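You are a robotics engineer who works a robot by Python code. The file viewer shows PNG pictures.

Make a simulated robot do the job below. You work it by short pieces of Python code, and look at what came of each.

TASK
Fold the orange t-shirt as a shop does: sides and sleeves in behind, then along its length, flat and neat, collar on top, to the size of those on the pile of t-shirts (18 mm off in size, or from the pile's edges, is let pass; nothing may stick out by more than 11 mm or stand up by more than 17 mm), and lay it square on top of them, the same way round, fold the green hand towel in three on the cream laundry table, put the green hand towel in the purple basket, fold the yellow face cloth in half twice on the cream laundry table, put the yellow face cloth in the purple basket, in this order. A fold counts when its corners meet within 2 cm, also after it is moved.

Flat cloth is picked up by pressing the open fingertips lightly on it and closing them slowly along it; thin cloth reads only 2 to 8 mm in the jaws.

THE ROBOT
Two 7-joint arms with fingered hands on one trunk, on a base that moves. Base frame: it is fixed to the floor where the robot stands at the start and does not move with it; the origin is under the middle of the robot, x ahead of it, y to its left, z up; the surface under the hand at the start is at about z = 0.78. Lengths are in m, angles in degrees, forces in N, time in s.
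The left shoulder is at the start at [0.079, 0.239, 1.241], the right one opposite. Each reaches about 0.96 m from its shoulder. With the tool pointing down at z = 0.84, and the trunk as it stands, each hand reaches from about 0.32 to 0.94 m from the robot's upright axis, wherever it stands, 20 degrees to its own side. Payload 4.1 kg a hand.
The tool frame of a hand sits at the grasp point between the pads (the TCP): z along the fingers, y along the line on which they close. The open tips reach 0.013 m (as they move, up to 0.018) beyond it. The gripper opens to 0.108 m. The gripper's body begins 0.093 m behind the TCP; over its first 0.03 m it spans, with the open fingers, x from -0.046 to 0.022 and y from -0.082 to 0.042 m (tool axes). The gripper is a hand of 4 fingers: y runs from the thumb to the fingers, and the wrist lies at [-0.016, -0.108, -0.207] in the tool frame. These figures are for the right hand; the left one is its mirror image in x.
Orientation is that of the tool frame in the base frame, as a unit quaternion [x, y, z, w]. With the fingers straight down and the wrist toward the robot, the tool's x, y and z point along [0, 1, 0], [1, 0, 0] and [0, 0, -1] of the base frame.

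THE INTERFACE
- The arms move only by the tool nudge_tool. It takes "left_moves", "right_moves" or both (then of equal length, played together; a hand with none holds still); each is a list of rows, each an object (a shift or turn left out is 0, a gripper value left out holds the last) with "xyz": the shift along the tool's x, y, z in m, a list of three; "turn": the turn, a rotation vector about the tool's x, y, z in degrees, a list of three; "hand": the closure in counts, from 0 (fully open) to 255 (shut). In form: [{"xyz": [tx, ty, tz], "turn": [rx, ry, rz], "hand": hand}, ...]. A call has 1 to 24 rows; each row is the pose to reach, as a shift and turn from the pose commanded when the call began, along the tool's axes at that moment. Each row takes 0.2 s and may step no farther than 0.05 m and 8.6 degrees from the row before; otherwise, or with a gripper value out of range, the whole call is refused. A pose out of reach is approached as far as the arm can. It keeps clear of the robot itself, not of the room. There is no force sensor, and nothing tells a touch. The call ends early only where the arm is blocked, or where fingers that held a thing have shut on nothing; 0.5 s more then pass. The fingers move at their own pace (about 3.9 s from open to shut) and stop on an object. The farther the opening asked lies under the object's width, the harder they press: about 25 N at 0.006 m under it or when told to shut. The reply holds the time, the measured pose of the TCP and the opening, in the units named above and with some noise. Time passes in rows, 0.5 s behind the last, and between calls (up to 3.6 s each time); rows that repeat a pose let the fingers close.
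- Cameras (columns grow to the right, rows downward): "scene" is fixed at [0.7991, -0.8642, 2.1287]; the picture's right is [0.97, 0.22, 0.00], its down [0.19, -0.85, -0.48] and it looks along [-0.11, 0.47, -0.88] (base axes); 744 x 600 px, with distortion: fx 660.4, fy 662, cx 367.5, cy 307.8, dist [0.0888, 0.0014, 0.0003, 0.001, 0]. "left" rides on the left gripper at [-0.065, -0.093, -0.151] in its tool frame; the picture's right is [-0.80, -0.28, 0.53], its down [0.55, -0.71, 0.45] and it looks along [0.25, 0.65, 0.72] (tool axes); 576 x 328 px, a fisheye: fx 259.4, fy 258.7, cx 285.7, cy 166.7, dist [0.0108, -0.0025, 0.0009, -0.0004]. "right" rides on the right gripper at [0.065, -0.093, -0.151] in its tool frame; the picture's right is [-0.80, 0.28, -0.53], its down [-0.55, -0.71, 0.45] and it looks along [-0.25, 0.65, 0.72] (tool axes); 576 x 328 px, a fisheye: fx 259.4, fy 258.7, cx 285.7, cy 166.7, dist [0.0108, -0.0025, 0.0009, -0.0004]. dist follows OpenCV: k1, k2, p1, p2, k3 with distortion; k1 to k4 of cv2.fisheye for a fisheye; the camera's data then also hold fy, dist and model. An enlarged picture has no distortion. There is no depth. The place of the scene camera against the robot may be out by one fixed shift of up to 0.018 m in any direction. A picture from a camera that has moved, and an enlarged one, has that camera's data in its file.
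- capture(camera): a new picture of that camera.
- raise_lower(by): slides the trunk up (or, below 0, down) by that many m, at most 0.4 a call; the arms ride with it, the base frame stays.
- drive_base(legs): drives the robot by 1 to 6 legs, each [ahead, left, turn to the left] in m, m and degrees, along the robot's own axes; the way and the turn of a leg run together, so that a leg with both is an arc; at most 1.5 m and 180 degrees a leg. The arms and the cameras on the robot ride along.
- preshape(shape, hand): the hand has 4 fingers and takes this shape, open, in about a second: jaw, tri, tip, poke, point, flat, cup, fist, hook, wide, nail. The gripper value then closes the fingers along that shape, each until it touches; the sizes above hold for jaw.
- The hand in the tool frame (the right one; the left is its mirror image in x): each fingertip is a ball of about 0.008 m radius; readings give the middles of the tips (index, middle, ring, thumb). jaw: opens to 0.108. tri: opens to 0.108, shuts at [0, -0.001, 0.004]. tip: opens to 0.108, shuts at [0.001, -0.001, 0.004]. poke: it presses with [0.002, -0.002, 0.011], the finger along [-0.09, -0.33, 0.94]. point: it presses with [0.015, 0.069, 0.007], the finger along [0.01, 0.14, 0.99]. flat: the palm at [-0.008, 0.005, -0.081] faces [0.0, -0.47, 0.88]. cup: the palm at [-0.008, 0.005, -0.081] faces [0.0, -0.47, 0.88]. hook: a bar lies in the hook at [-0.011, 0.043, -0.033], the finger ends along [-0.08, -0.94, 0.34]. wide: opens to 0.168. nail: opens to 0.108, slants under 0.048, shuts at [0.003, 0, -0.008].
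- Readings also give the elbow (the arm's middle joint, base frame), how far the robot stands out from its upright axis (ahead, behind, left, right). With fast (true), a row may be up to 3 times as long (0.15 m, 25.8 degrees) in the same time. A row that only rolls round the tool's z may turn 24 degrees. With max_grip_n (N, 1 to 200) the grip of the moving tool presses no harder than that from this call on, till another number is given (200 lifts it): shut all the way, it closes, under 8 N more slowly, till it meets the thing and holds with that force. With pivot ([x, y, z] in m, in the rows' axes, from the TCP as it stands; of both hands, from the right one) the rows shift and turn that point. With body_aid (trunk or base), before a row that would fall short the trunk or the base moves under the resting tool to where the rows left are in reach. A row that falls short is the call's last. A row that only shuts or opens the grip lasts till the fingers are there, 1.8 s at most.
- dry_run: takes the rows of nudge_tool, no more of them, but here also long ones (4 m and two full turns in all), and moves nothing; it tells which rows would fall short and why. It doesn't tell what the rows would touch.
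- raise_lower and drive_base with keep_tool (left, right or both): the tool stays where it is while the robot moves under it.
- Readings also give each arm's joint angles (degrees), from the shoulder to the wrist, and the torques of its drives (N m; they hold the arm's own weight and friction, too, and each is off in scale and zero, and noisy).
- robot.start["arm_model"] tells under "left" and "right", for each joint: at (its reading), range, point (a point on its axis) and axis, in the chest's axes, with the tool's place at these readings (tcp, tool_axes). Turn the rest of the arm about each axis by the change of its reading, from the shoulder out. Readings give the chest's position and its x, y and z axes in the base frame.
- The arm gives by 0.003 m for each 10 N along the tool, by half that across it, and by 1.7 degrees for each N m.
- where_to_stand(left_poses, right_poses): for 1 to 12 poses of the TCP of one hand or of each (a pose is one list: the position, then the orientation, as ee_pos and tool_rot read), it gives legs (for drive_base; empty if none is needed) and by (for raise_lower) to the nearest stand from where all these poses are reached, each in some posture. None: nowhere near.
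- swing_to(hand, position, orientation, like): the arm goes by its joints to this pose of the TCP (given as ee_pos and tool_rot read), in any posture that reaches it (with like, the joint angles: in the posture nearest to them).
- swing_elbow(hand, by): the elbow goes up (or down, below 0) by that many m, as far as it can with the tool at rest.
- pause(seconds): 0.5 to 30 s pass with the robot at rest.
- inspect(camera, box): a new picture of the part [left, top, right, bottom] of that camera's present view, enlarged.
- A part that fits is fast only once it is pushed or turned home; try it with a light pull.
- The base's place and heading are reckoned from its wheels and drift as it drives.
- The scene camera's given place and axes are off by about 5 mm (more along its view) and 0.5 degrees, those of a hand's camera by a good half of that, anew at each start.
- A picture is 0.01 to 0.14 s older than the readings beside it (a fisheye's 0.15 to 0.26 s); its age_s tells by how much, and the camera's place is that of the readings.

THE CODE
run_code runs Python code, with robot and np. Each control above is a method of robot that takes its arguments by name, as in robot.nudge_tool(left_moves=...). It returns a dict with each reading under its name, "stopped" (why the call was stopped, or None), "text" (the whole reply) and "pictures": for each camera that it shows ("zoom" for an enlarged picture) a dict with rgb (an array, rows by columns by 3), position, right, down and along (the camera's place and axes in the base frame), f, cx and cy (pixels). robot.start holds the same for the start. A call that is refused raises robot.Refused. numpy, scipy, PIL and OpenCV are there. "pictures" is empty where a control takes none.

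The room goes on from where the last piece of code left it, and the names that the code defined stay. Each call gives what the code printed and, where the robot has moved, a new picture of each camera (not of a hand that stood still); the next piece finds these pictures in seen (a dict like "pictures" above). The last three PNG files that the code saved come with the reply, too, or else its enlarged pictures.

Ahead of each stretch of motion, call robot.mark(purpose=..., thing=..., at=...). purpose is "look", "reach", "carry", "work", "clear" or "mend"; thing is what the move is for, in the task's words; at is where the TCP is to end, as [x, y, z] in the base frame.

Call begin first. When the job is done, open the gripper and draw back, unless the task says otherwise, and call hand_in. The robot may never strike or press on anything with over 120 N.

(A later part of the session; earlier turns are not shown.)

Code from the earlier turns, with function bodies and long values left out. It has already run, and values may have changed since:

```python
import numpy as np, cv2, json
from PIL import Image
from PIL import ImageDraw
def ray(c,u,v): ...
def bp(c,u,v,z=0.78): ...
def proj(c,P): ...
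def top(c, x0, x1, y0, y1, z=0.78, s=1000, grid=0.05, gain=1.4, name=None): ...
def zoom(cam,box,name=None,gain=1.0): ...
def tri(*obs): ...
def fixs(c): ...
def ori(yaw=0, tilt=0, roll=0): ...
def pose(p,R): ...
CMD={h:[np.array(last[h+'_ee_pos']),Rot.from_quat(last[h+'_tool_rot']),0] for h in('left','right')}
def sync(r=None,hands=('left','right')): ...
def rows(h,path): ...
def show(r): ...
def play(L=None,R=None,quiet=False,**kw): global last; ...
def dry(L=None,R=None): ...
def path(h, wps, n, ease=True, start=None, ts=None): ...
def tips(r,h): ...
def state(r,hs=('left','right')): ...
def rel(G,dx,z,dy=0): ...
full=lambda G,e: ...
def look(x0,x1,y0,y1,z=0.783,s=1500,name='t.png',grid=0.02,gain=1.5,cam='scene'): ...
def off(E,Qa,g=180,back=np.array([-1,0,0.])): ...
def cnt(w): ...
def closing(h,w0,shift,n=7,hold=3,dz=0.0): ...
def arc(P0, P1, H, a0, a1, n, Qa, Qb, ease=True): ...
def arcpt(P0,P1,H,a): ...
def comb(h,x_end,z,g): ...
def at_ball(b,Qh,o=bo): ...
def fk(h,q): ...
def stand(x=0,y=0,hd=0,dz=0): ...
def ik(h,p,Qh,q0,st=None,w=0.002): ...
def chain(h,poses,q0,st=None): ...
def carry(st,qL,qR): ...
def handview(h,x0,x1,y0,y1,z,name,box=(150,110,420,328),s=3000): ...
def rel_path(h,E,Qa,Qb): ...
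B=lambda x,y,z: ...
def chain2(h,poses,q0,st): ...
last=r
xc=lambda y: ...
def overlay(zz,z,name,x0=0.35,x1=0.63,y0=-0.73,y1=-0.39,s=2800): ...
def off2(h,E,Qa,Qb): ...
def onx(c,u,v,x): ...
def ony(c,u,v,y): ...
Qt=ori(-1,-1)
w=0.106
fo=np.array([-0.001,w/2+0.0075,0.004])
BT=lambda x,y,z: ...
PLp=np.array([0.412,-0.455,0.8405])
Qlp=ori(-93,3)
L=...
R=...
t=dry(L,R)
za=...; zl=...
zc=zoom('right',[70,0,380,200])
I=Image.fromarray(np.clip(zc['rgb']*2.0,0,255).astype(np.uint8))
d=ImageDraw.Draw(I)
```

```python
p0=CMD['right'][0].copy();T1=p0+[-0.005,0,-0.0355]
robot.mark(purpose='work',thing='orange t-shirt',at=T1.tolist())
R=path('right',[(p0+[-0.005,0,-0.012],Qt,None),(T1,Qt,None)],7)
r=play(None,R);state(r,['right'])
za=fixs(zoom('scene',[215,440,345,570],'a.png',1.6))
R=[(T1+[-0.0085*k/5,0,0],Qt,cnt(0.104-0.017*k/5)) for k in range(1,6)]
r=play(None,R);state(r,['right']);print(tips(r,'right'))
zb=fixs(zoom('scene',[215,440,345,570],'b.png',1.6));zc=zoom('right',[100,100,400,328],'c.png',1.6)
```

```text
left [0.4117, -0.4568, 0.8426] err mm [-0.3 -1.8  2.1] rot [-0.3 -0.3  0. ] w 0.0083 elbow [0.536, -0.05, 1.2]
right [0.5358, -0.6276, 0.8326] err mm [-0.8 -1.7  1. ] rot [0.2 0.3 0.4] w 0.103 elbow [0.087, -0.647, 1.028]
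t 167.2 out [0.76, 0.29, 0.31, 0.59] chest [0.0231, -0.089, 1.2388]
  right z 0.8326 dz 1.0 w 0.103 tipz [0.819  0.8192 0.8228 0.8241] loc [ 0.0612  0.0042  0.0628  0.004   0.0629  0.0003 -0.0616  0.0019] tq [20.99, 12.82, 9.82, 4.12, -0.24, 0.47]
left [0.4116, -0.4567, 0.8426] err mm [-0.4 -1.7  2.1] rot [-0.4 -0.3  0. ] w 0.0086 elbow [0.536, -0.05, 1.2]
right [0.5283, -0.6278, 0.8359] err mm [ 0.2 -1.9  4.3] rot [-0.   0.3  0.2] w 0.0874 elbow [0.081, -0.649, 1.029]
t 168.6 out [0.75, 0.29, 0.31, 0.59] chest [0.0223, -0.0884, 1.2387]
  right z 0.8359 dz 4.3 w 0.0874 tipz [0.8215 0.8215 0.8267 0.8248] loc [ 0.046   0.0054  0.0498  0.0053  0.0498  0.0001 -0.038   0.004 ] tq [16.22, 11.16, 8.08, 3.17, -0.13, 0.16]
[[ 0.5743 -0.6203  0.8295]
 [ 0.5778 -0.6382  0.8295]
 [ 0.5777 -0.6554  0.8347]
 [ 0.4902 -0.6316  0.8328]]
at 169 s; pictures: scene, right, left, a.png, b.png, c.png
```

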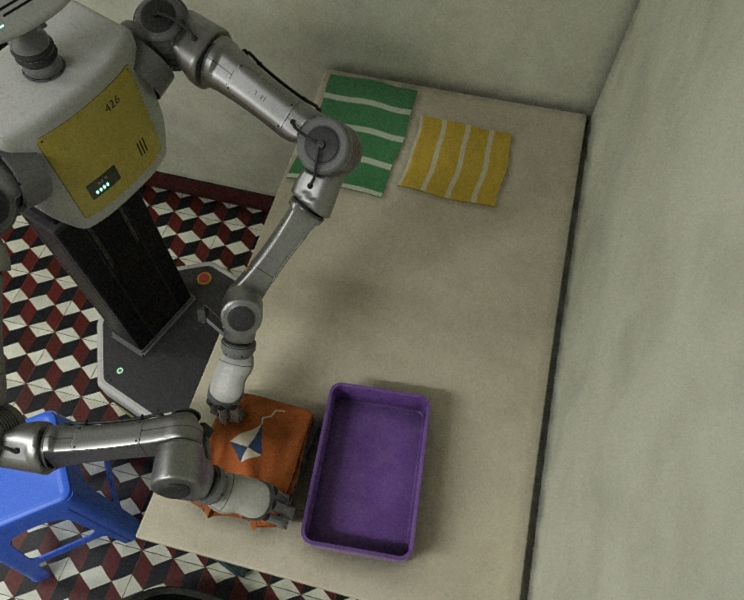

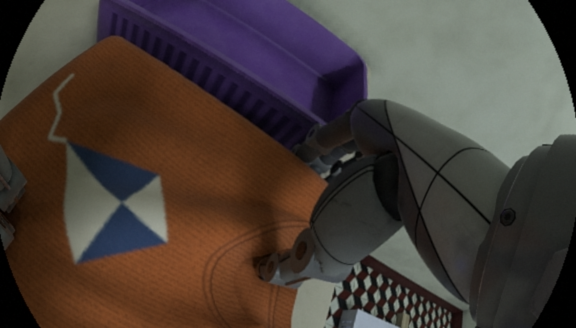

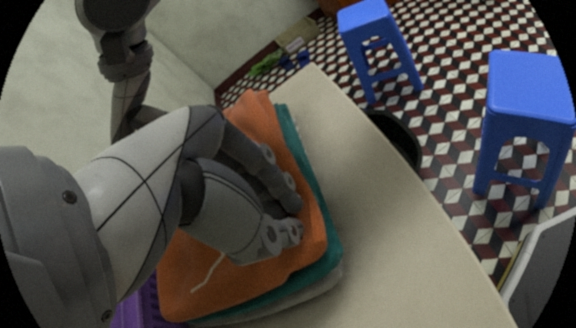

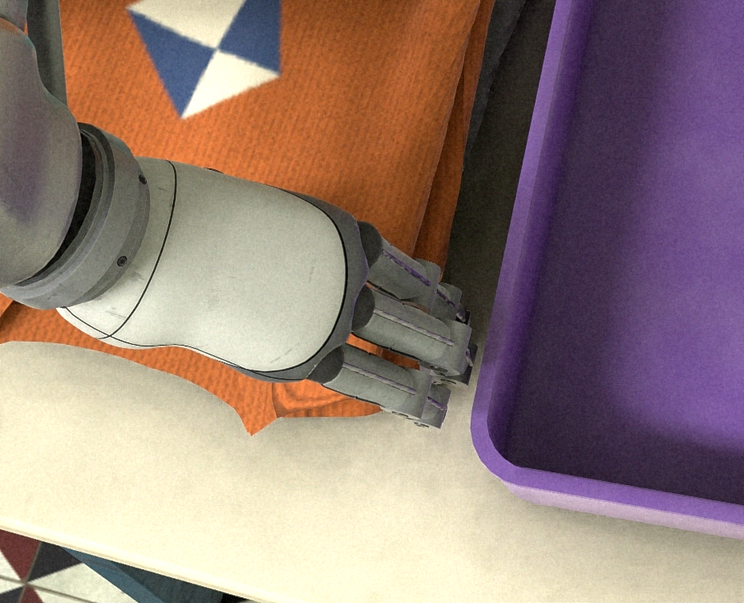

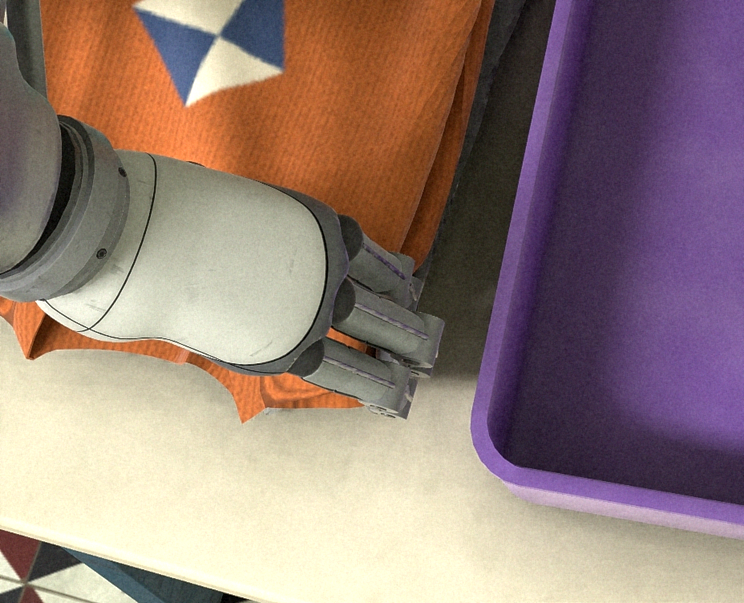

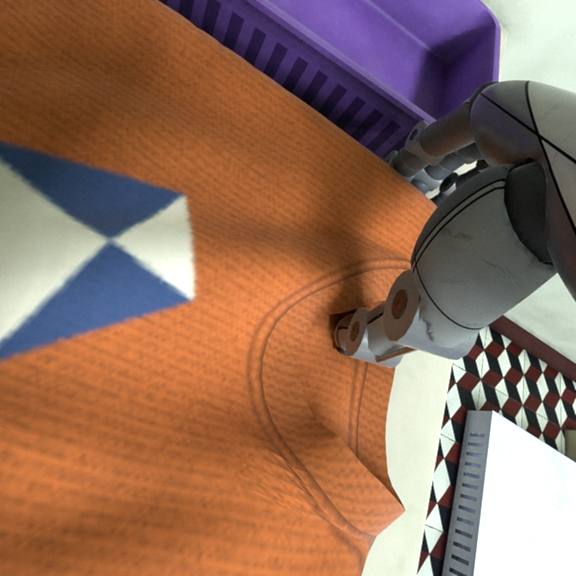

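```python
robot.mark(purpose='clear',thing='orange t-shirt',at=[0.53,-0.60,0.91])
pr=CMD['right'][0].copy();pl=CMD['left'][0].copy()
R=path('right',[(pr+[0.003,0,0.012],Qt,None),(pr+[0.006,0,0.04],Qt,None),(np.array([0.535,-0.56,0.93]),ori(-1,5),None)],12,ts=[0.25,0.5,1])
L=path('left',[(pl+[0,0,0.03],Qlp,None),(np.array([0.42,-0.36,0.92]),ori(-85,15),None)],12,ts=[0.35,1])
t=dry(L,R)
if 'every row' in t:
    r=play(L,R);print(r['right_fingertips'])
    za=fixs(zoom('scene',[165,380,345,550]));overlay(za,0.838,'a.png');zl=zoom('left',[230,110,400,280],'b.png',2.0);zc=zoom('right',[60,120,400,328],'c.png',1.7)
```

```text
every row is in reach
left [0.4199, -0.3605, 0.9191] err mm [-0.1 -0.5 -0.9] rot [ 0.1 -0.1 -0.1] w 0.0115 elbow [0.5629, 0.095, 1.178]
right [0.5345, -0.5605, 0.9297] err mm [-0.5 -0.5 -0.3] rot [ 0.   0.1 -0.1] w 0.0861 elbow [0.086, -0.652, 1.036]
t 172.6 out [0.73, 0.29, 0.43, 0.59] chest [0.0237, -0.0884, 1.2397]
[[0.008, 0.05, 0.0052], [-0.0099, 0.0519, 0.0039], [-0.0269, 0.0517, -0.0007], [-0.0062, -0.052, 0.0016]]
at 173 s; pictures: scene, right, left, a.png, b.png, c.png
```

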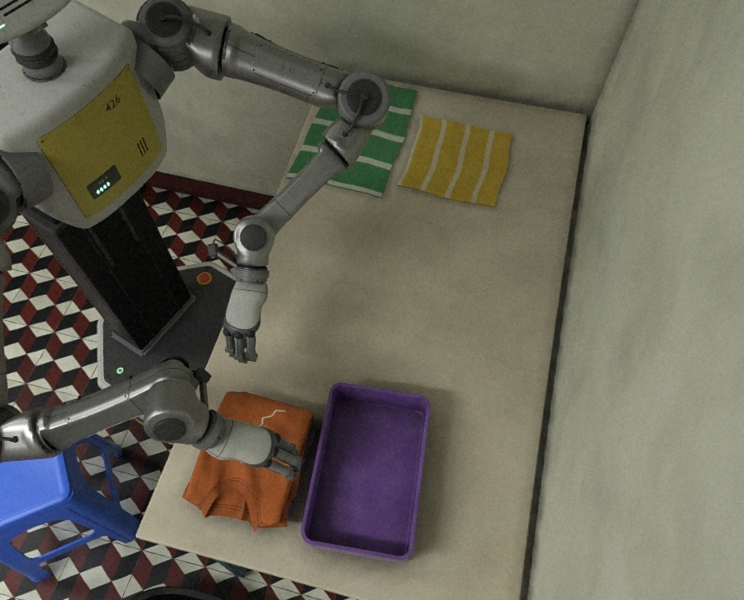

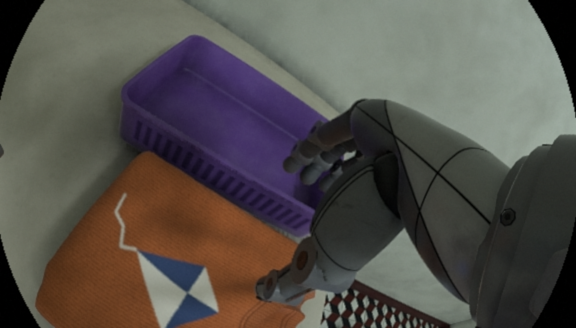

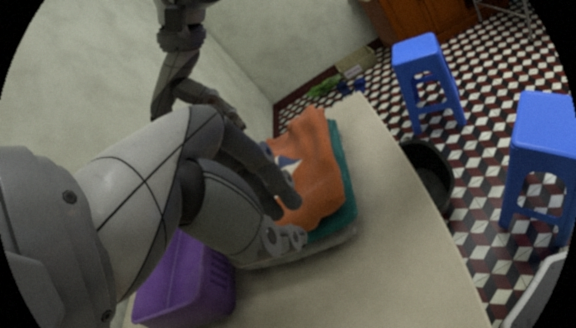

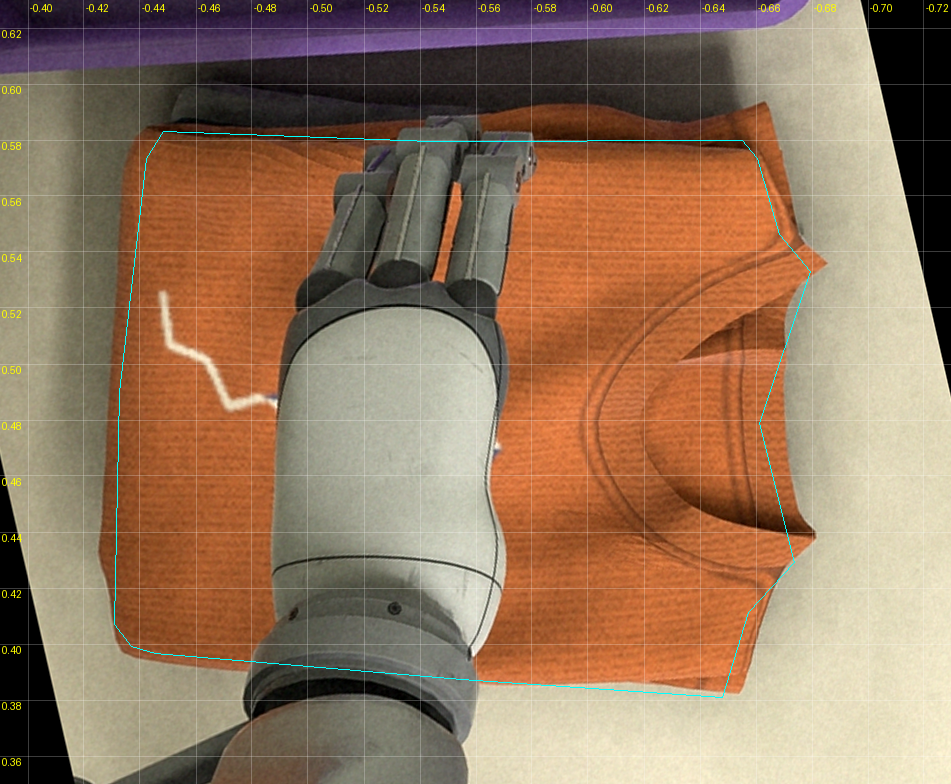

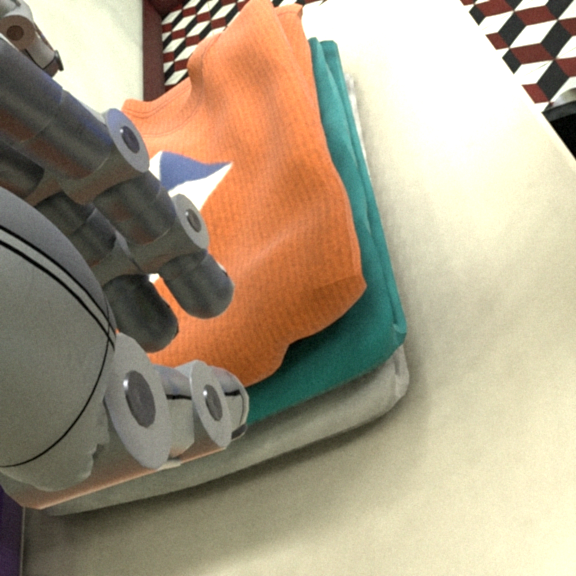

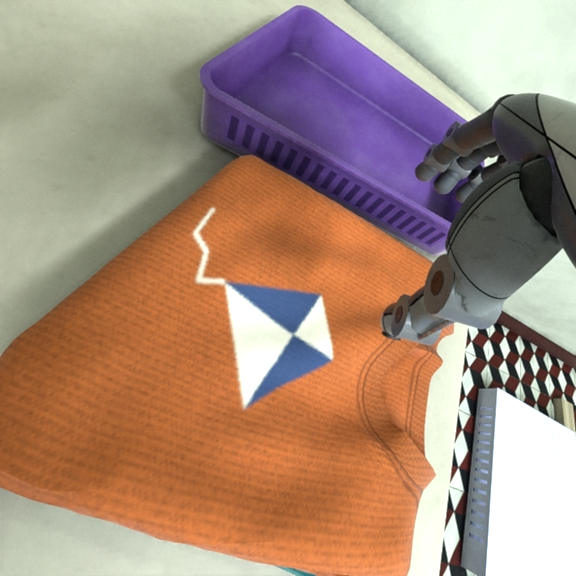

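```python
za=fixs(zoom('scene',[235,460,315,540],'a.png',1.8));zb=fixs(zoom('scene',[175,465,265,540],'b.png',1.6));zl=zoom('left',[262,90,352,170],'c.png',1.9)
```

```text
at 173 s; pictures: a.png, b.png, c.png
```

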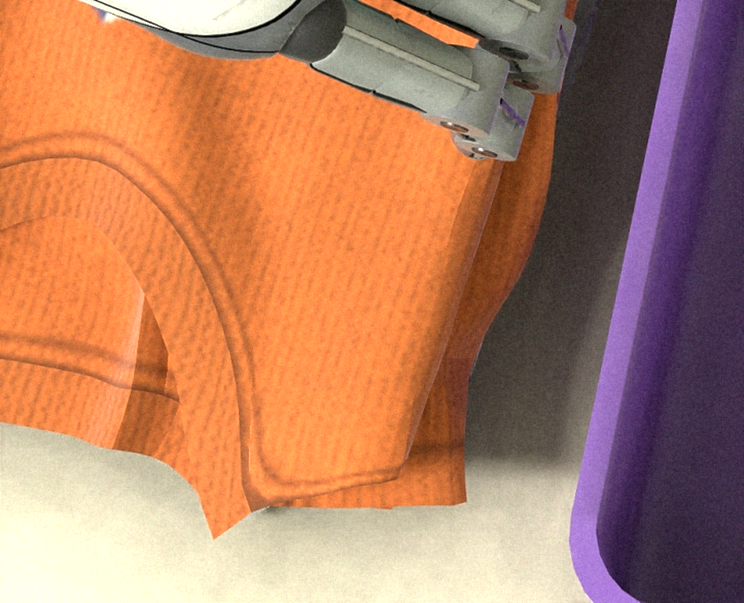

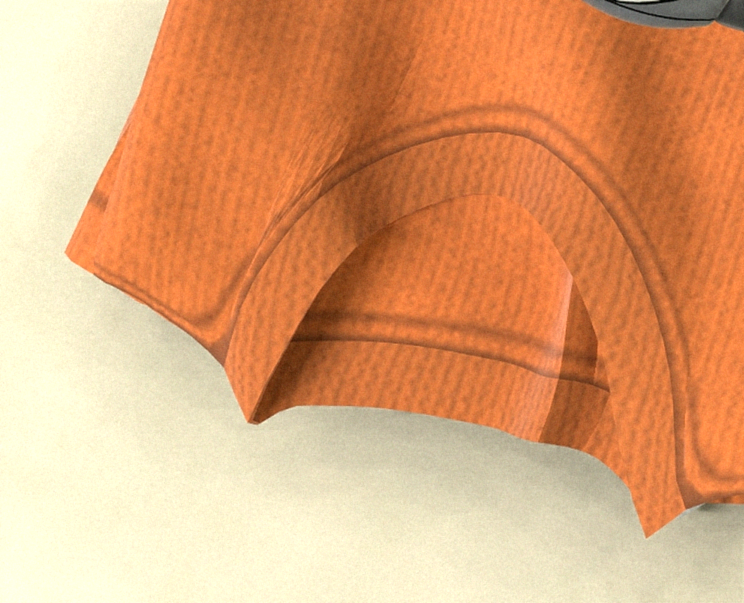

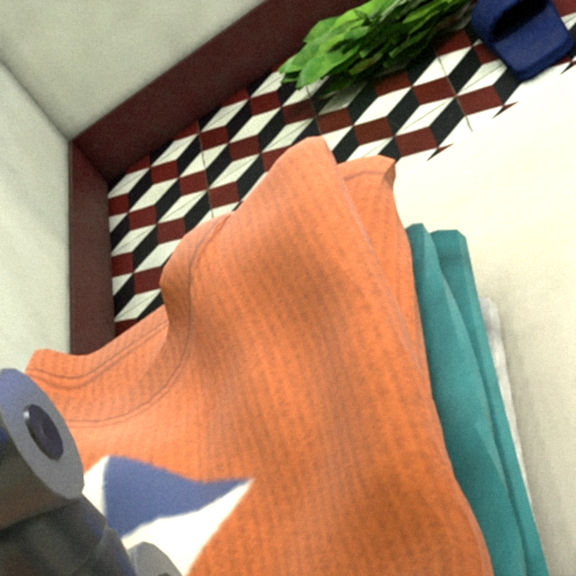

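```python
print('near sh',ony(zl,318,138,-0.655),'hem near',ony(zl,392,160,-0.655),'band',ony(zl,170,262,-0.65),bp(zb,66,255,0.826))
Qt=ori(-1,-12);fo=np.array([-0.001,0.051,0.0045])
BT=lambda x,y,z:at_ball([x,y,z],Qt,fo)
robot.mark(purpose='mend',thing='orange t-shirt',at=BT(0.563,-0.615,0.838).tolist())
R=path('right',[(BT(0.551,-0.612,0.875),Qt,None),(BT(0.549,-0.616,0.85),Qt,None),(BT(0.549,-0.616,0.8375),Qt,None)],10,ts=[0.55,0.8,1])
R+=path('right',[(BT(0.563,-0.616,0.8375),Qt,None)],5,start=[R[-1][0],Qt,0])
r=play(None,R);state(r,['right'])
za=fixs(zoom('scene',[165,380,345,550]));overlay(za,0.838,'a.png');zc=zoom('right',[60,120,400,328],'c.png',1.7)
```

```text
near sh [ 0.3926 -0.655   0.8433] hem near [ 0.3792 -0.655   0.8244] band [ 0.4474 -0.65    0.8397] [ 0.3793 -0.6527  0.826 ]
left [0.4197, -0.3604, 0.9193] err mm [-0.3 -0.4 -0.7] rot [ 0.1 -0.1 -0.1] w 0.0115 elbow [0.5629, 0.095, 1.178]
right [0.5134, -0.6141, 0.8527] err mm [-0.7  0.   0.2] rot [ 0.2 -0.2 -0.1] w 0.0874 elbow [0.106, -0.656, 1.05]
t 176.0 out [0.74, 0.29, 0.43, 0.59] chest [0.0234, -0.0883, 1.2397]
  right z 0.8527 dz 0.2 w 0.0874 tipz [0.8292 0.8301 0.8347 0.8538] loc [ 0.0513  0.0051  0.0524  0.0039  0.0517 -0.0007 -0.052   0.0016] tq [22.78, 13.03, 11.67, 3.73, -0.47, 0.68]
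at 176 s; pictures: scene, right, a.png, c.png
```

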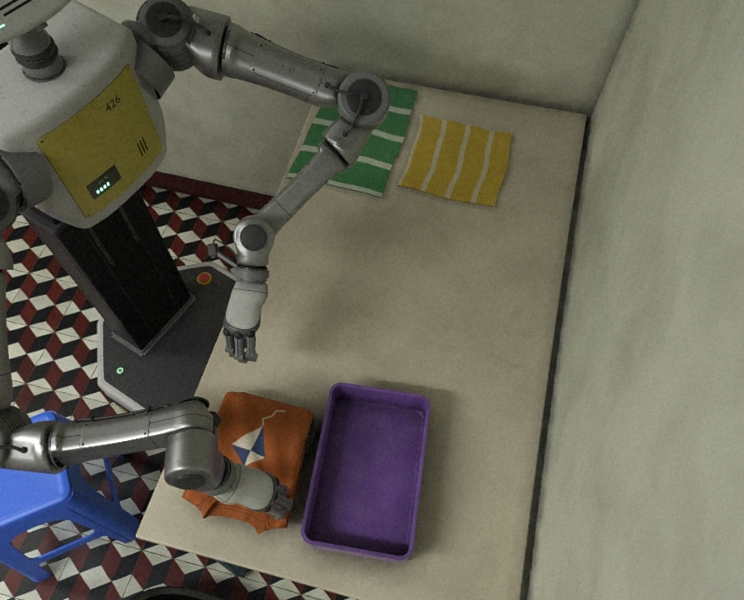

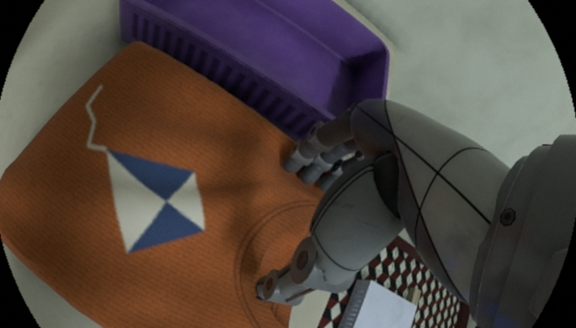

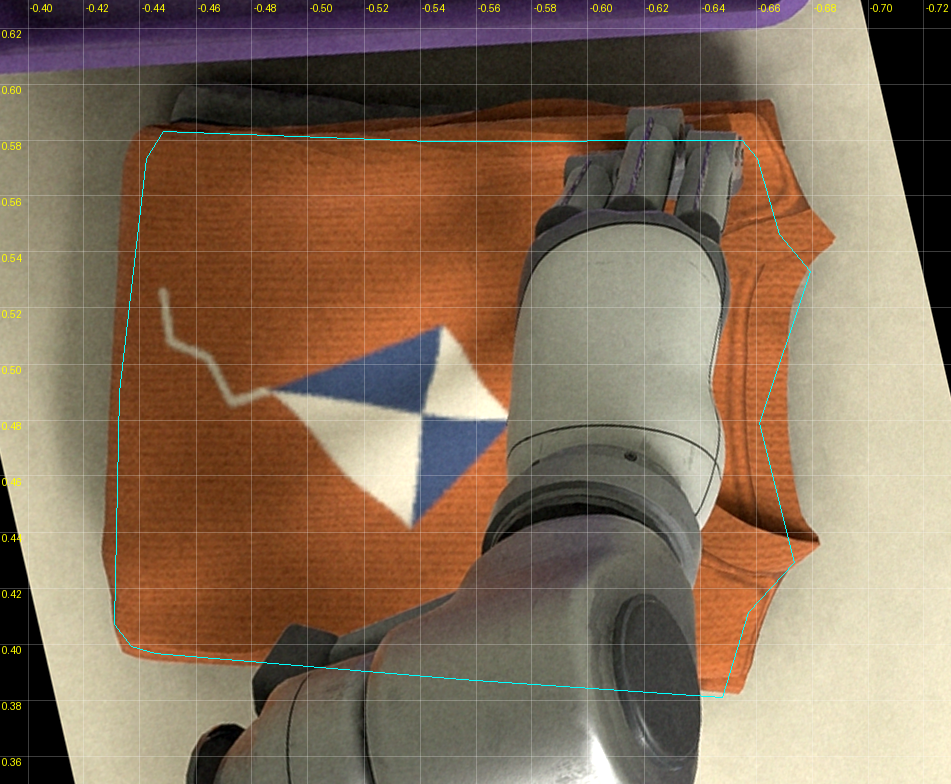

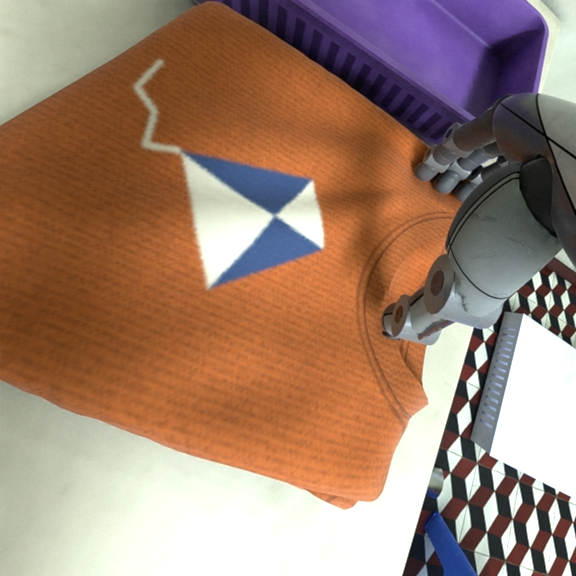

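```python
Qu=ori(-1,22);to=np.array([-0.006,-0.052,0.002]);BU=lambda x,y,z:at_ball([x,y,z],Qu,to)
pr=CMD['right'][0].copy()
robot.mark(purpose='mend',thing='orange t-shirt',at=BU(0.391,-0.644,0.832).tolist())
R=path('right',[(pr+[0,0,0.03],ori(-1,-8),None),(BU(0.372,-0.644,0.875),Qu,None),(BU(0.364,-0.645,0.84),Qu,None),(BU(0.366,-0.645,0.8235),Qu,None)],16,ts=[0.18,0.62,0.84,1])
R+=path('right',[(BU(0.375,-0.645,0.8265),Qu,None),(BU(0.382,-0.644,0.830),Qu,None),(BU(0.391,-0.644,0.832),Qu,None)],6,start=[R[-1][0],Qu,0])
t=dry(None,R)
if 'every row' in t:
    r=play(None,R);state(r,['right'])
    zl=zoom('left',[262,90,382,200],'c.png',1.9)
    R=path('right',[(BU(0.374,-0.644,0.834),Qu,None),(BU(0.366,-0.63,0.87),Qu,None),(BU(0.33,-0.53,0.92),Qu,None)],12,ts=[0.25,0.5,1])
    robot.mark(purpose='clear',thing='orange t-shirt',at=R[-1][0].tolist())
    r=play(None,R)
    za=fixs(zoom('scene',[165,380,345,550]));overlay(za,0.838,'a.png');zl=zoom('left',[262,90,382,200],'b.png',1.9)
```

```text
every row is in reach
left [0.4199, -0.3605, 0.9191] err mm [-0.1 -0.5 -0.9] rot [ 0.1 -0.1 -0.1] w 0.0115 elbow [0.5629, 0.095, 1.178]
right [0.4375, -0.6404, 0.853] err mm [-1.1 -1.6 -0.3] rot [ 0.2  0.2 -0.2] w 0.0851 elbow [-0.082, -0.621, 0.999]
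t 181.8 out [0.66, 0.29, 0.43, 0.62] chest [0.0228, -0.0885, 1.2397]
  right z 0.853 dz -0.3 w 0.0851 tipz [0.8606 0.8608 0.8647 0.8242] loc [ 0.0511  0.0036  0.0524  0.0039  0.0517 -0.0007 -0.052   0.0016] tq [11.21, 15.15, 10.79, 5.55, -0.46, 1.28]
left [0.4199, -0.3605, 0.9191] err mm [-0.1 -0.5 -0.9] rot [ 0.1 -0.1 -0.1] w 0.0115 elbow [0.5629, 0.095, 1.178]
right [0.3766, -0.5267, 0.9418] err mm [-1.  -1.9  0.5] rot [ 0.2  0.2 -0.4] w 0.0851 elbow [-0.121, -0.598, 0.989]
t 184.7 out [0.56, 0.29, 0.43, 0.61] chest [0.0225, -0.088, 1.2397]
at 185 s; pictures: scene, right, c.png, a.png, b.png
```

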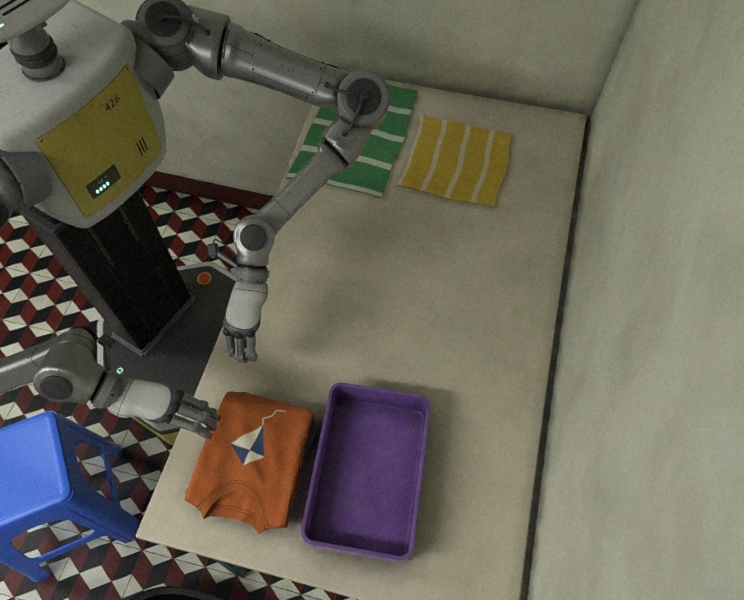

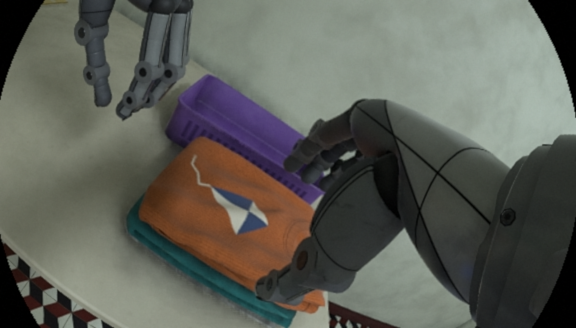

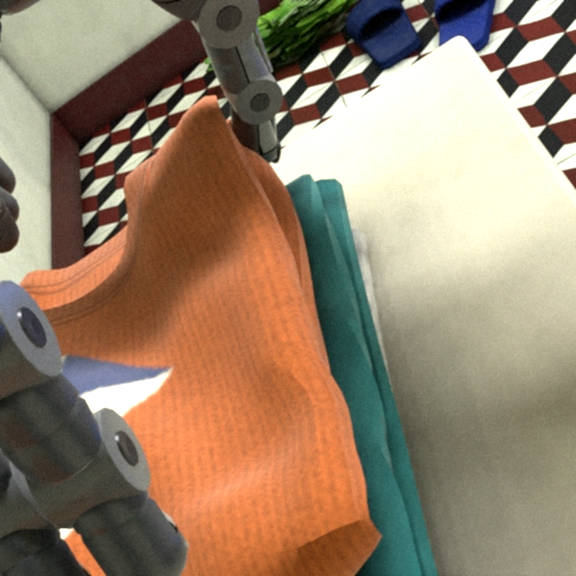

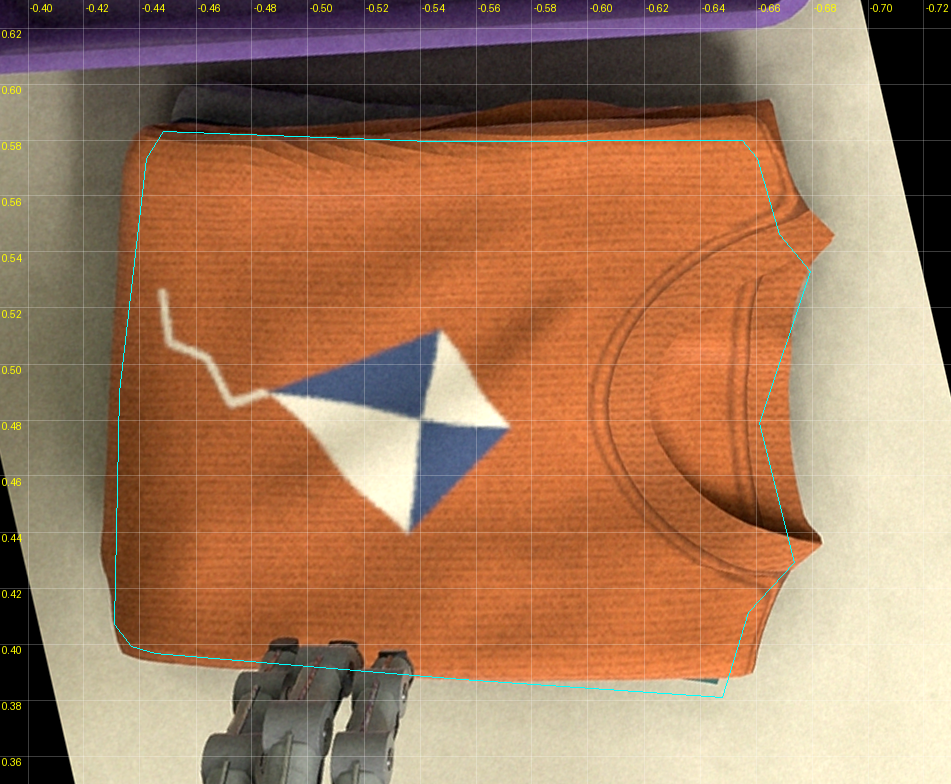

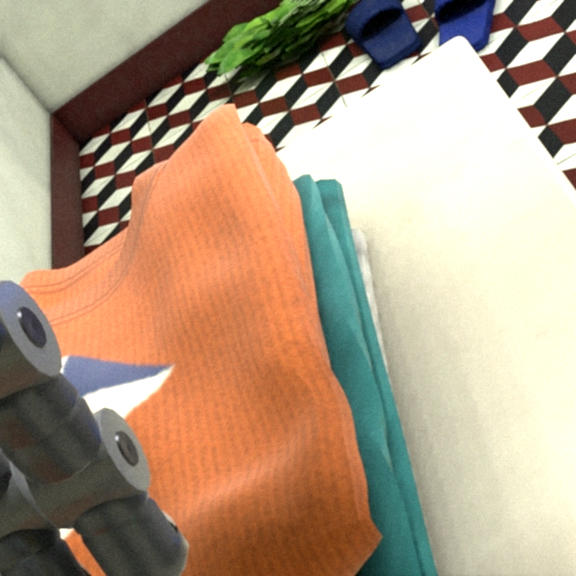

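```python
zc=zoom('right',[115,125,335,328],'a.png',2.2);zd=zoom('right',[225,255,340,328],'c.png',2.2)
print(zc['position'])
print('near sh',ony(zl,228,104,-0.656),'hem near',ony(zl,255,127,-0.656),ony(zl,290,180,-0.63))
za=fixs(zoom('scene',[175,385,330,540],'b.png',1.6))
```

```text
[ 0.2356 -0.4591  1.0472]
near sh [ 0.3928 -0.656   0.8467] hem near [ 0.3895 -0.656   0.8321] [ 0.3874 -0.63    0.8183]
at 185 s; pictures: a.png, c.png, b.png
```

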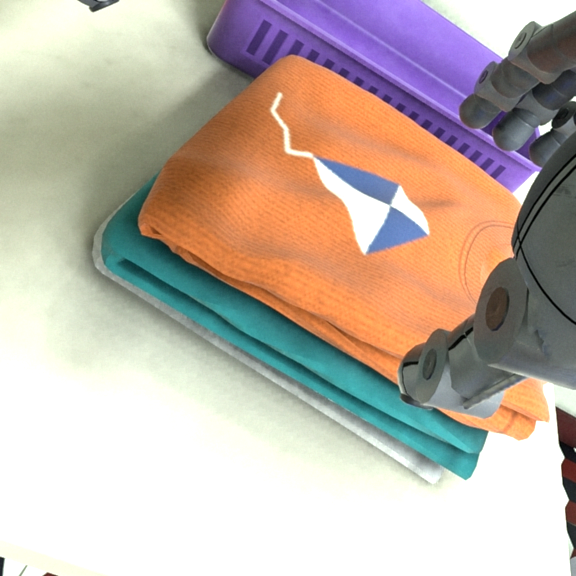

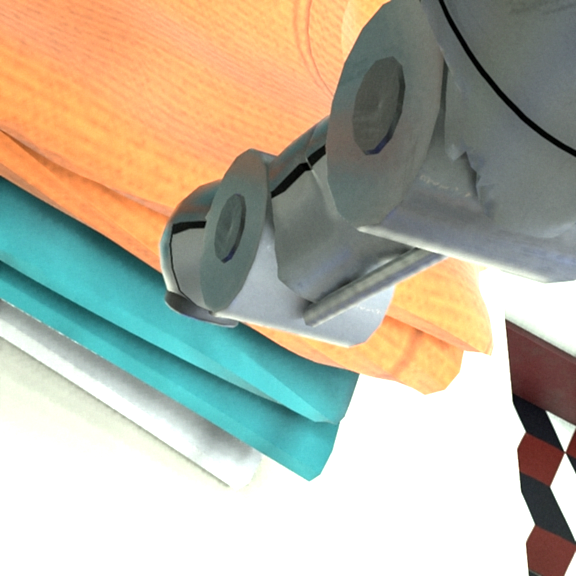

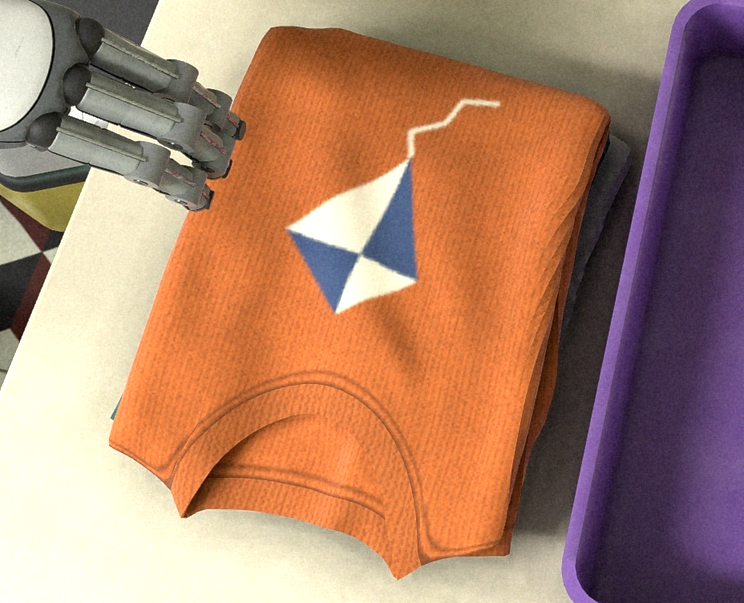

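```python
print('kite c',tri((za,362,255),(zc,390,205)),'near',tri((za,288,230),(zc,365,254)),'far',tri((za,417,281),(zc,399,184)),'top',tri((za,337,314),(zc,430,233)),'bot',tri((za,410,158),(zc,315,156)),'tail',tri((za,499,104),(zc,279,94)),sep='\n')
print('near shoulder',tri((za,109,444),(zd,491,352),(zl,232,105)))
print('far ridge',[np.round(onx(zc,u,v,0.575),4) for u,v in[(293,55),(330,70),(380,98),(430,130),(480,168),(515,196)]])
print('fold ridge',[np.round(ony(zc,u,v,-0.440),4) for u,v in[(160,172),(200,128),(250,84),(280,60)]])
print('near fold corner',tri((za,272,28),(zc,140,232)))
print('teal sh',tri((za,111,418),(zd,338,422)))
```

```text
kite c
(array([ 0.4833, -0.5401,  0.8427]), array([0.0019, 0.0019]))
near
(array([ 0.4415, -0.5349,  0.8377]), array([0.0018, 0.0018]))
far
(array([ 0.5133, -0.545 ,  0.8377]), array([0.0024, 0.0024]))
top
(array([ 0.4802, -0.5718,  0.842 ]), array([0.0016, 0.0016]))
bot
(array([ 0.491 , -0.4849,  0.84  ]), array([0.0021, 0.0021]))
tail
(array([ 0.5272, -0.4459,  0.84  ]), array([0.0028, 0.0028]))
near shoulder (array([ 0.3922, -0.659 ,  0.8443]), array([0.0005, 0.0006, 0.0003]))
far ridge [array([ 0.575 , -0.4344,  0.8435]), array([ 0.575 , -0.4622,  0.8498]), array([ 0.575 , -0.5044,  0.8528]), array([ 0.575, -0.551,  0.853]), array([ 0.575 , -0.6044,  0.8484]), array([ 0.575 , -0.6454,  0.8438])]
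fold ridge [array([ 0.3333, -0.44  ,  0.9398]), array([ 0.3519, -0.44  ,  0.9415]), array([ 0.3973, -0.44  ,  0.93  ]), array([ 0.4473, -0.44  ,  0.9141])]
near fold corner (array([ 0.396 , -0.4322,  0.8325]), array([0.0001, 0.0001]))
teal sh (array([ 0.3799, -0.6395,  0.8108]), array([0.0029, 0.0029]))
at 185 s; pictures: none, as the robot has not moved
```

```python
Qt=ori(-1,-12);fo=np.array([-0.001,0.051,0.0045]);BT=lambda x,y,z:at_ball([x,y,z],Qt,fo)
robot.mark(purpose='work',thing='orange t-shirt',at=BT(0.565,-0.55,0.84).tolist())
R=path('right',[(BT(0.55,-0.545,0.895),Qt,None),(BT(0.564,-0.548,0.862),Qt,None),(BT(0.564,-0.548,0.8405),Qt,None)],13,ts=[0.6,0.82,1])
R+=path('right',[(BT(0.564,-0.545,0.864),Qt,None),(BT(0.565,-0.49,0.866),Qt,None),(BT(0.565,-0.486,0.8405),Qt,None)],9,start=[R[-1][0],Qt,0],ts=[0.3,0.68,1])
t=dry(None,R)
if 'every row' in t:
    r=play(None,R);state(r,['right'])
    robot.mark(purpose='clear',thing='orange t-shirt',at=[0.45,-0.52,0.93])
    R=path('right',[(BT(0.563,-0.486,0.875),Qt,None),(np.array([0.43,-0.50,0.935]),ori(0,12),cnt(0.05))],9,ts=[0.35,1])
    r=play(None,R)
    za=fixs(zoom('scene',[165,380,345,550]));overlay(za,0.838,'a.png');zc=zoom('right',[60,100,360,328],'c.png',2.0)
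    print(zc['position'])
```

```text
every row is in reach
left [0.4199, -0.3603, 0.9192] err mm [-0.1 -0.3 -0.8] rot [ 0.1 -0.1 -0.1] w 0.0115 elbow [0.5629, 0.095, 1.178]
right [0.5156, -0.4854, 0.856] err mm [-0.5 -1.3  0.5] rot [ 0.2 -0.2 -0.1] w 0.0848 elbow [0.136, -0.613, 1.006]
t 189.5 out [0.69, 0.29, 0.43, 0.54] chest [0.0238, -0.088, 1.2397]
  right z 0.856 dz 0.5 w 0.0848 tipz [0.834  0.8339 0.838  0.8571] loc [ 0.0511  0.0036  0.0516  0.0035  0.0517 -0.0007 -0.052   0.0016] tq [21.53, 8.76, 10.45, 4.52, -0.46, 0.5]
left [0.4204, -0.3605, 0.9189] err mm [ 0.4 -0.5 -1.1] rot [ 0.1 -0.1 -0.1] w 0.0115 elbow [0.5629, 0.095, 1.178]
right [0.4296, -0.5019, 0.9355] err mm [-0.4 -1.9  0.5] rot [ 0.   0.2 -0.1] w 0.0477 elbow [-0.019, -0.635, 1.001]
t 191.8 out [0.6, 0.29, 0.43, 0.61] chest [0.0234, -0.0882, 1.2397]
[ 0.3076 -0.4369  1.0639]
at 192 s; pictures: scene, right, a.png, c.png
```

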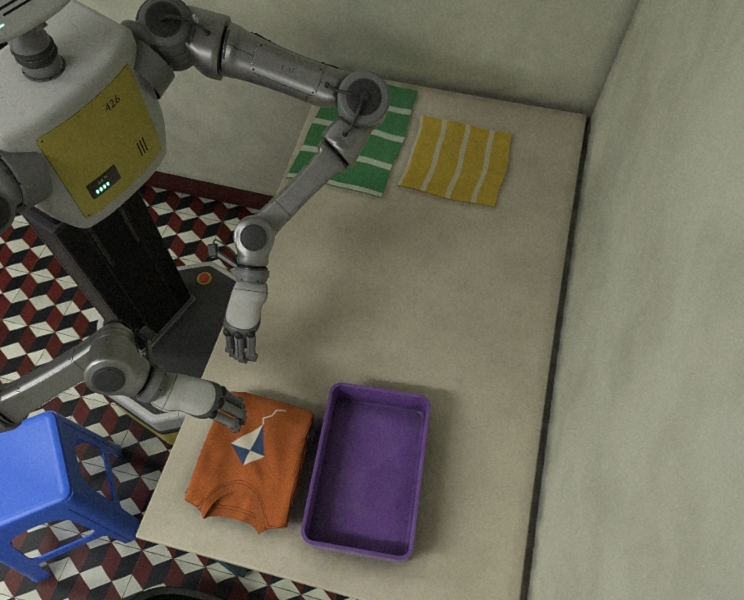

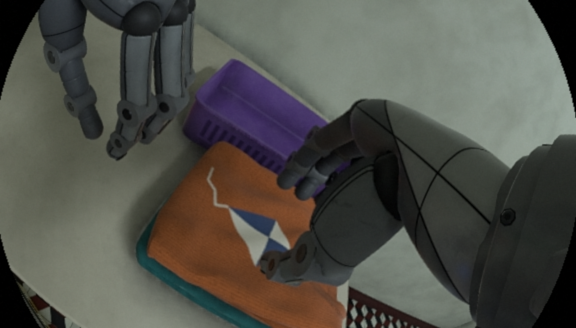

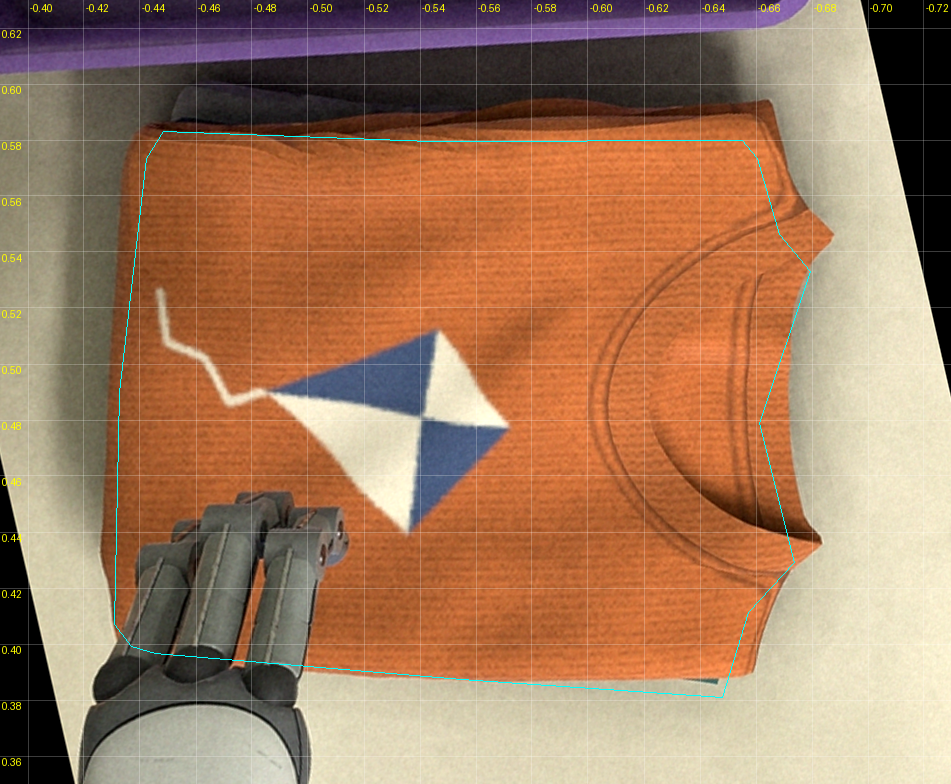

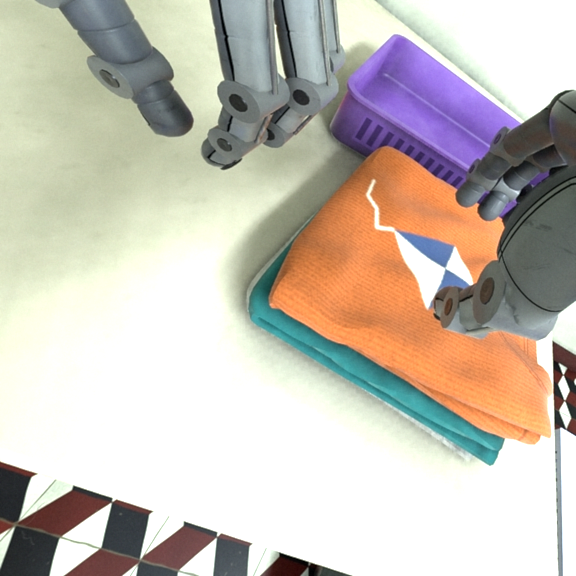

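```python
print('far ridge',[np.round(onx(zc,u,v,0.576),4) for u,v in[(388,147),(412,160),(438,177),(455,187)]])
zg=look(0.32,0.92,0.14,0.64,z=0.785,s=1600,name='a.png')
print(last['left_joint angles'],last['right_joint angles'])
for s in[(0.02,-0.03,0,0),(0.02,-0.03,12,0)]:
    st=stand(*s);print(s)
    chain2('left',[([0.42,-0.2,0.92],ori(-60,5)),([0.42,0.05,0.9],ori(10,0)),([0.385,0.225,0.795],ori(80,0)),([0.42,0.25,1.15],ori(60,10)),([0.55,0.09,1.15],ori(0,20)),([0.85,0.09,0.85],ori(0,10)),([0.45,0.09,0.81],ori(0,10))],last['left_joint angles'],st)
    chain2('right',[([0.5,-0.2,0.92],ori(30,5)),([0.565,0.205,0.795],ori(85,0)),([0.58,0.15,1.15],ori(60,10)),([0.55,-0.09,1.15],ori(0,20)),([0.85,-0.09,0.85],ori(0,10)),([0.45,-0.09,0.81],ori(0,10))],last['right_joint angles'],st)
```

```text
far ridge [array([ 0.576 , -0.4379,  0.844 ]), array([ 0.576 , -0.4657,  0.8474]), array([ 0.576 , -0.499 ,  0.8478]), array([ 0.576 , -0.5207,  0.8493])]
[73.6, 36.5, -101.1, 122.3, 6.8, -39.7, 78.1] [9.9, 51.7, -26.9, 138.1, 24.7, -68.7, 37.8]
(0.02, -0.03, 0, 0)
   left [ 0.42 -0.2   0.92] [  81.   22. -102.  126.   21.  -58.   84.] err 0.00 elbow [0.49 0.23 1.2 ]
   left [0.42 0.05 0.9 ] [   3.   -1.  -47.  135.  -33. -113.   39.] err 0.01 elbow [0.13 0.18 0.86]
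   left [0.385 0.225 0.795] [ -10.   -4.  -24.  121.  -49. -113.   80.] err 0.00 elbow [0.05 0.17 0.86]
   left [0.42 0.25 1.15] [  47.  -21.    6.  138.  -87. -113.   -5.] err 2.89 elbow [0.35 0.04 1.  ]
   left [0.55 0.09 1.15] [  39.  -21.  -12.  137.  -35. -113.   -3.] err 1.46 elbow [0.31 0.04 0.97]
   left [0.85 0.09 0.85] [ 45.  -6.   2.  59. -14. -57.  17.] err 0.00 elbow [0.38 0.13 0.98]
   left [0.45 0.09 0.81] [-18.  -6. -32. 128. -29. -70.  18.] err 0.00 elbow [0.   0.15 0.87]
   right [ 0.5  -0.2   0.92] [ 11.  34. -28. 142.  26. -88.  24.] err 0.01 elbow [ 0.19 -0.47  0.92]
   right [0.565 0.205 0.795] [ 45.  -6. -50.  74.  45. -67. -21.] err 0.00 elbow [ 0.36 -0.17  0.97]
   right [0.58 0.15 1.15] [  61.   -5.  -28.  108.   37. -101.   15.] err 0.00 elbow [ 0.43 -0.16  1.06]
   right [ 0.55 -0.09  1.15] [  76.   43.  -64.  142.   36. -113.   98.] err 1.74 elbow [ 0.46 -0.42  1.23]
   right [ 0.85 -0.09  0.85] [ 65.  24. -80.  65.  25. -51.  80.] err 0.00 elbow [ 0.46 -0.33  1.1 ]
   right [ 0.45 -0.09  0.81] [ 35.  35. -91. 129. -13. -99.  99.] err 0.00 elbow [ 0.32 -0.44  0.98]
(0.02, -0.03, 12, 0)
   left [ 0.42 -0.2   0.92] [  86.   11. -101.  118.   26.  -51.   79.] err 0.00 elbow [0.44 0.24 1.2 ]
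   left [0.42 0.05 0.9 ] [  71.   29. -102.  141.   26. -104.  126.] err 0.00 elbow [0.39 0.38 1.14]
   left [0.385 0.225 0.795] [  53.   43.  -95.  132.   41. -113.  170.] err 1.99 elbow [0.29 0.47 1.08]
   left [0.42 0.25 1.15] [ 111.   55.  -88.  142.   97. -113.  154.] err 4.31 elbow [0.32 0.44 1.44]
   left [0.55 0.09 1.15] [105.  51. -97. 142.  35. -81. 115.] err 0.00 elbow [0.35 0.43 1.4 ]
   left [0.85 0.09 0.85] [  80.   13. -109.   52.   42.  -32.   88.] err 0.00 elbow [0.43 0.26 1.17]
   left [0.45 0.09 0.81] [  61.   36. -113.  128.   -5.  -88.  117.] err 0.00 elbow [0.34 0.43 1.09]
   right [ 0.5  -0.2   0.92] [  90.   84. -144.  142.  -18.  -46.  117.] err 0.02 elbow [ 0.39 -0.53  1.33]
   right [0.565 0.205 0.795] [  88.   19. -127.   79.   -5.    1.  106.] err 0.00 elbow [ 0.53 -0.16  1.22]
   right [0.58 0.15 1.15] [ 132.   42. -134.  115.   12.   -9.  126.] err 0.00 elbow [ 0.44 -0.25  1.53]
   right [ 0.55 -0.09  1.15] [ 148.   48. -145.  142.   57.  -54.  136.] err 5.94 elbow [ 0.36 -0.28  1.59]
   right [ 0.85 -0.09  0.85] [  92.   37. -141.   80.   26.  -33.  139.] err 0.00 elbow [ 0.54 -0.27  1.28]
   right [ 0.45 -0.09  0.81] [  80.   31. -144.  139.    8. -101.  165.] err 0.00 elbow [ 0.54 -0.26  1.19]
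at 192 s; pictures: a.png
```

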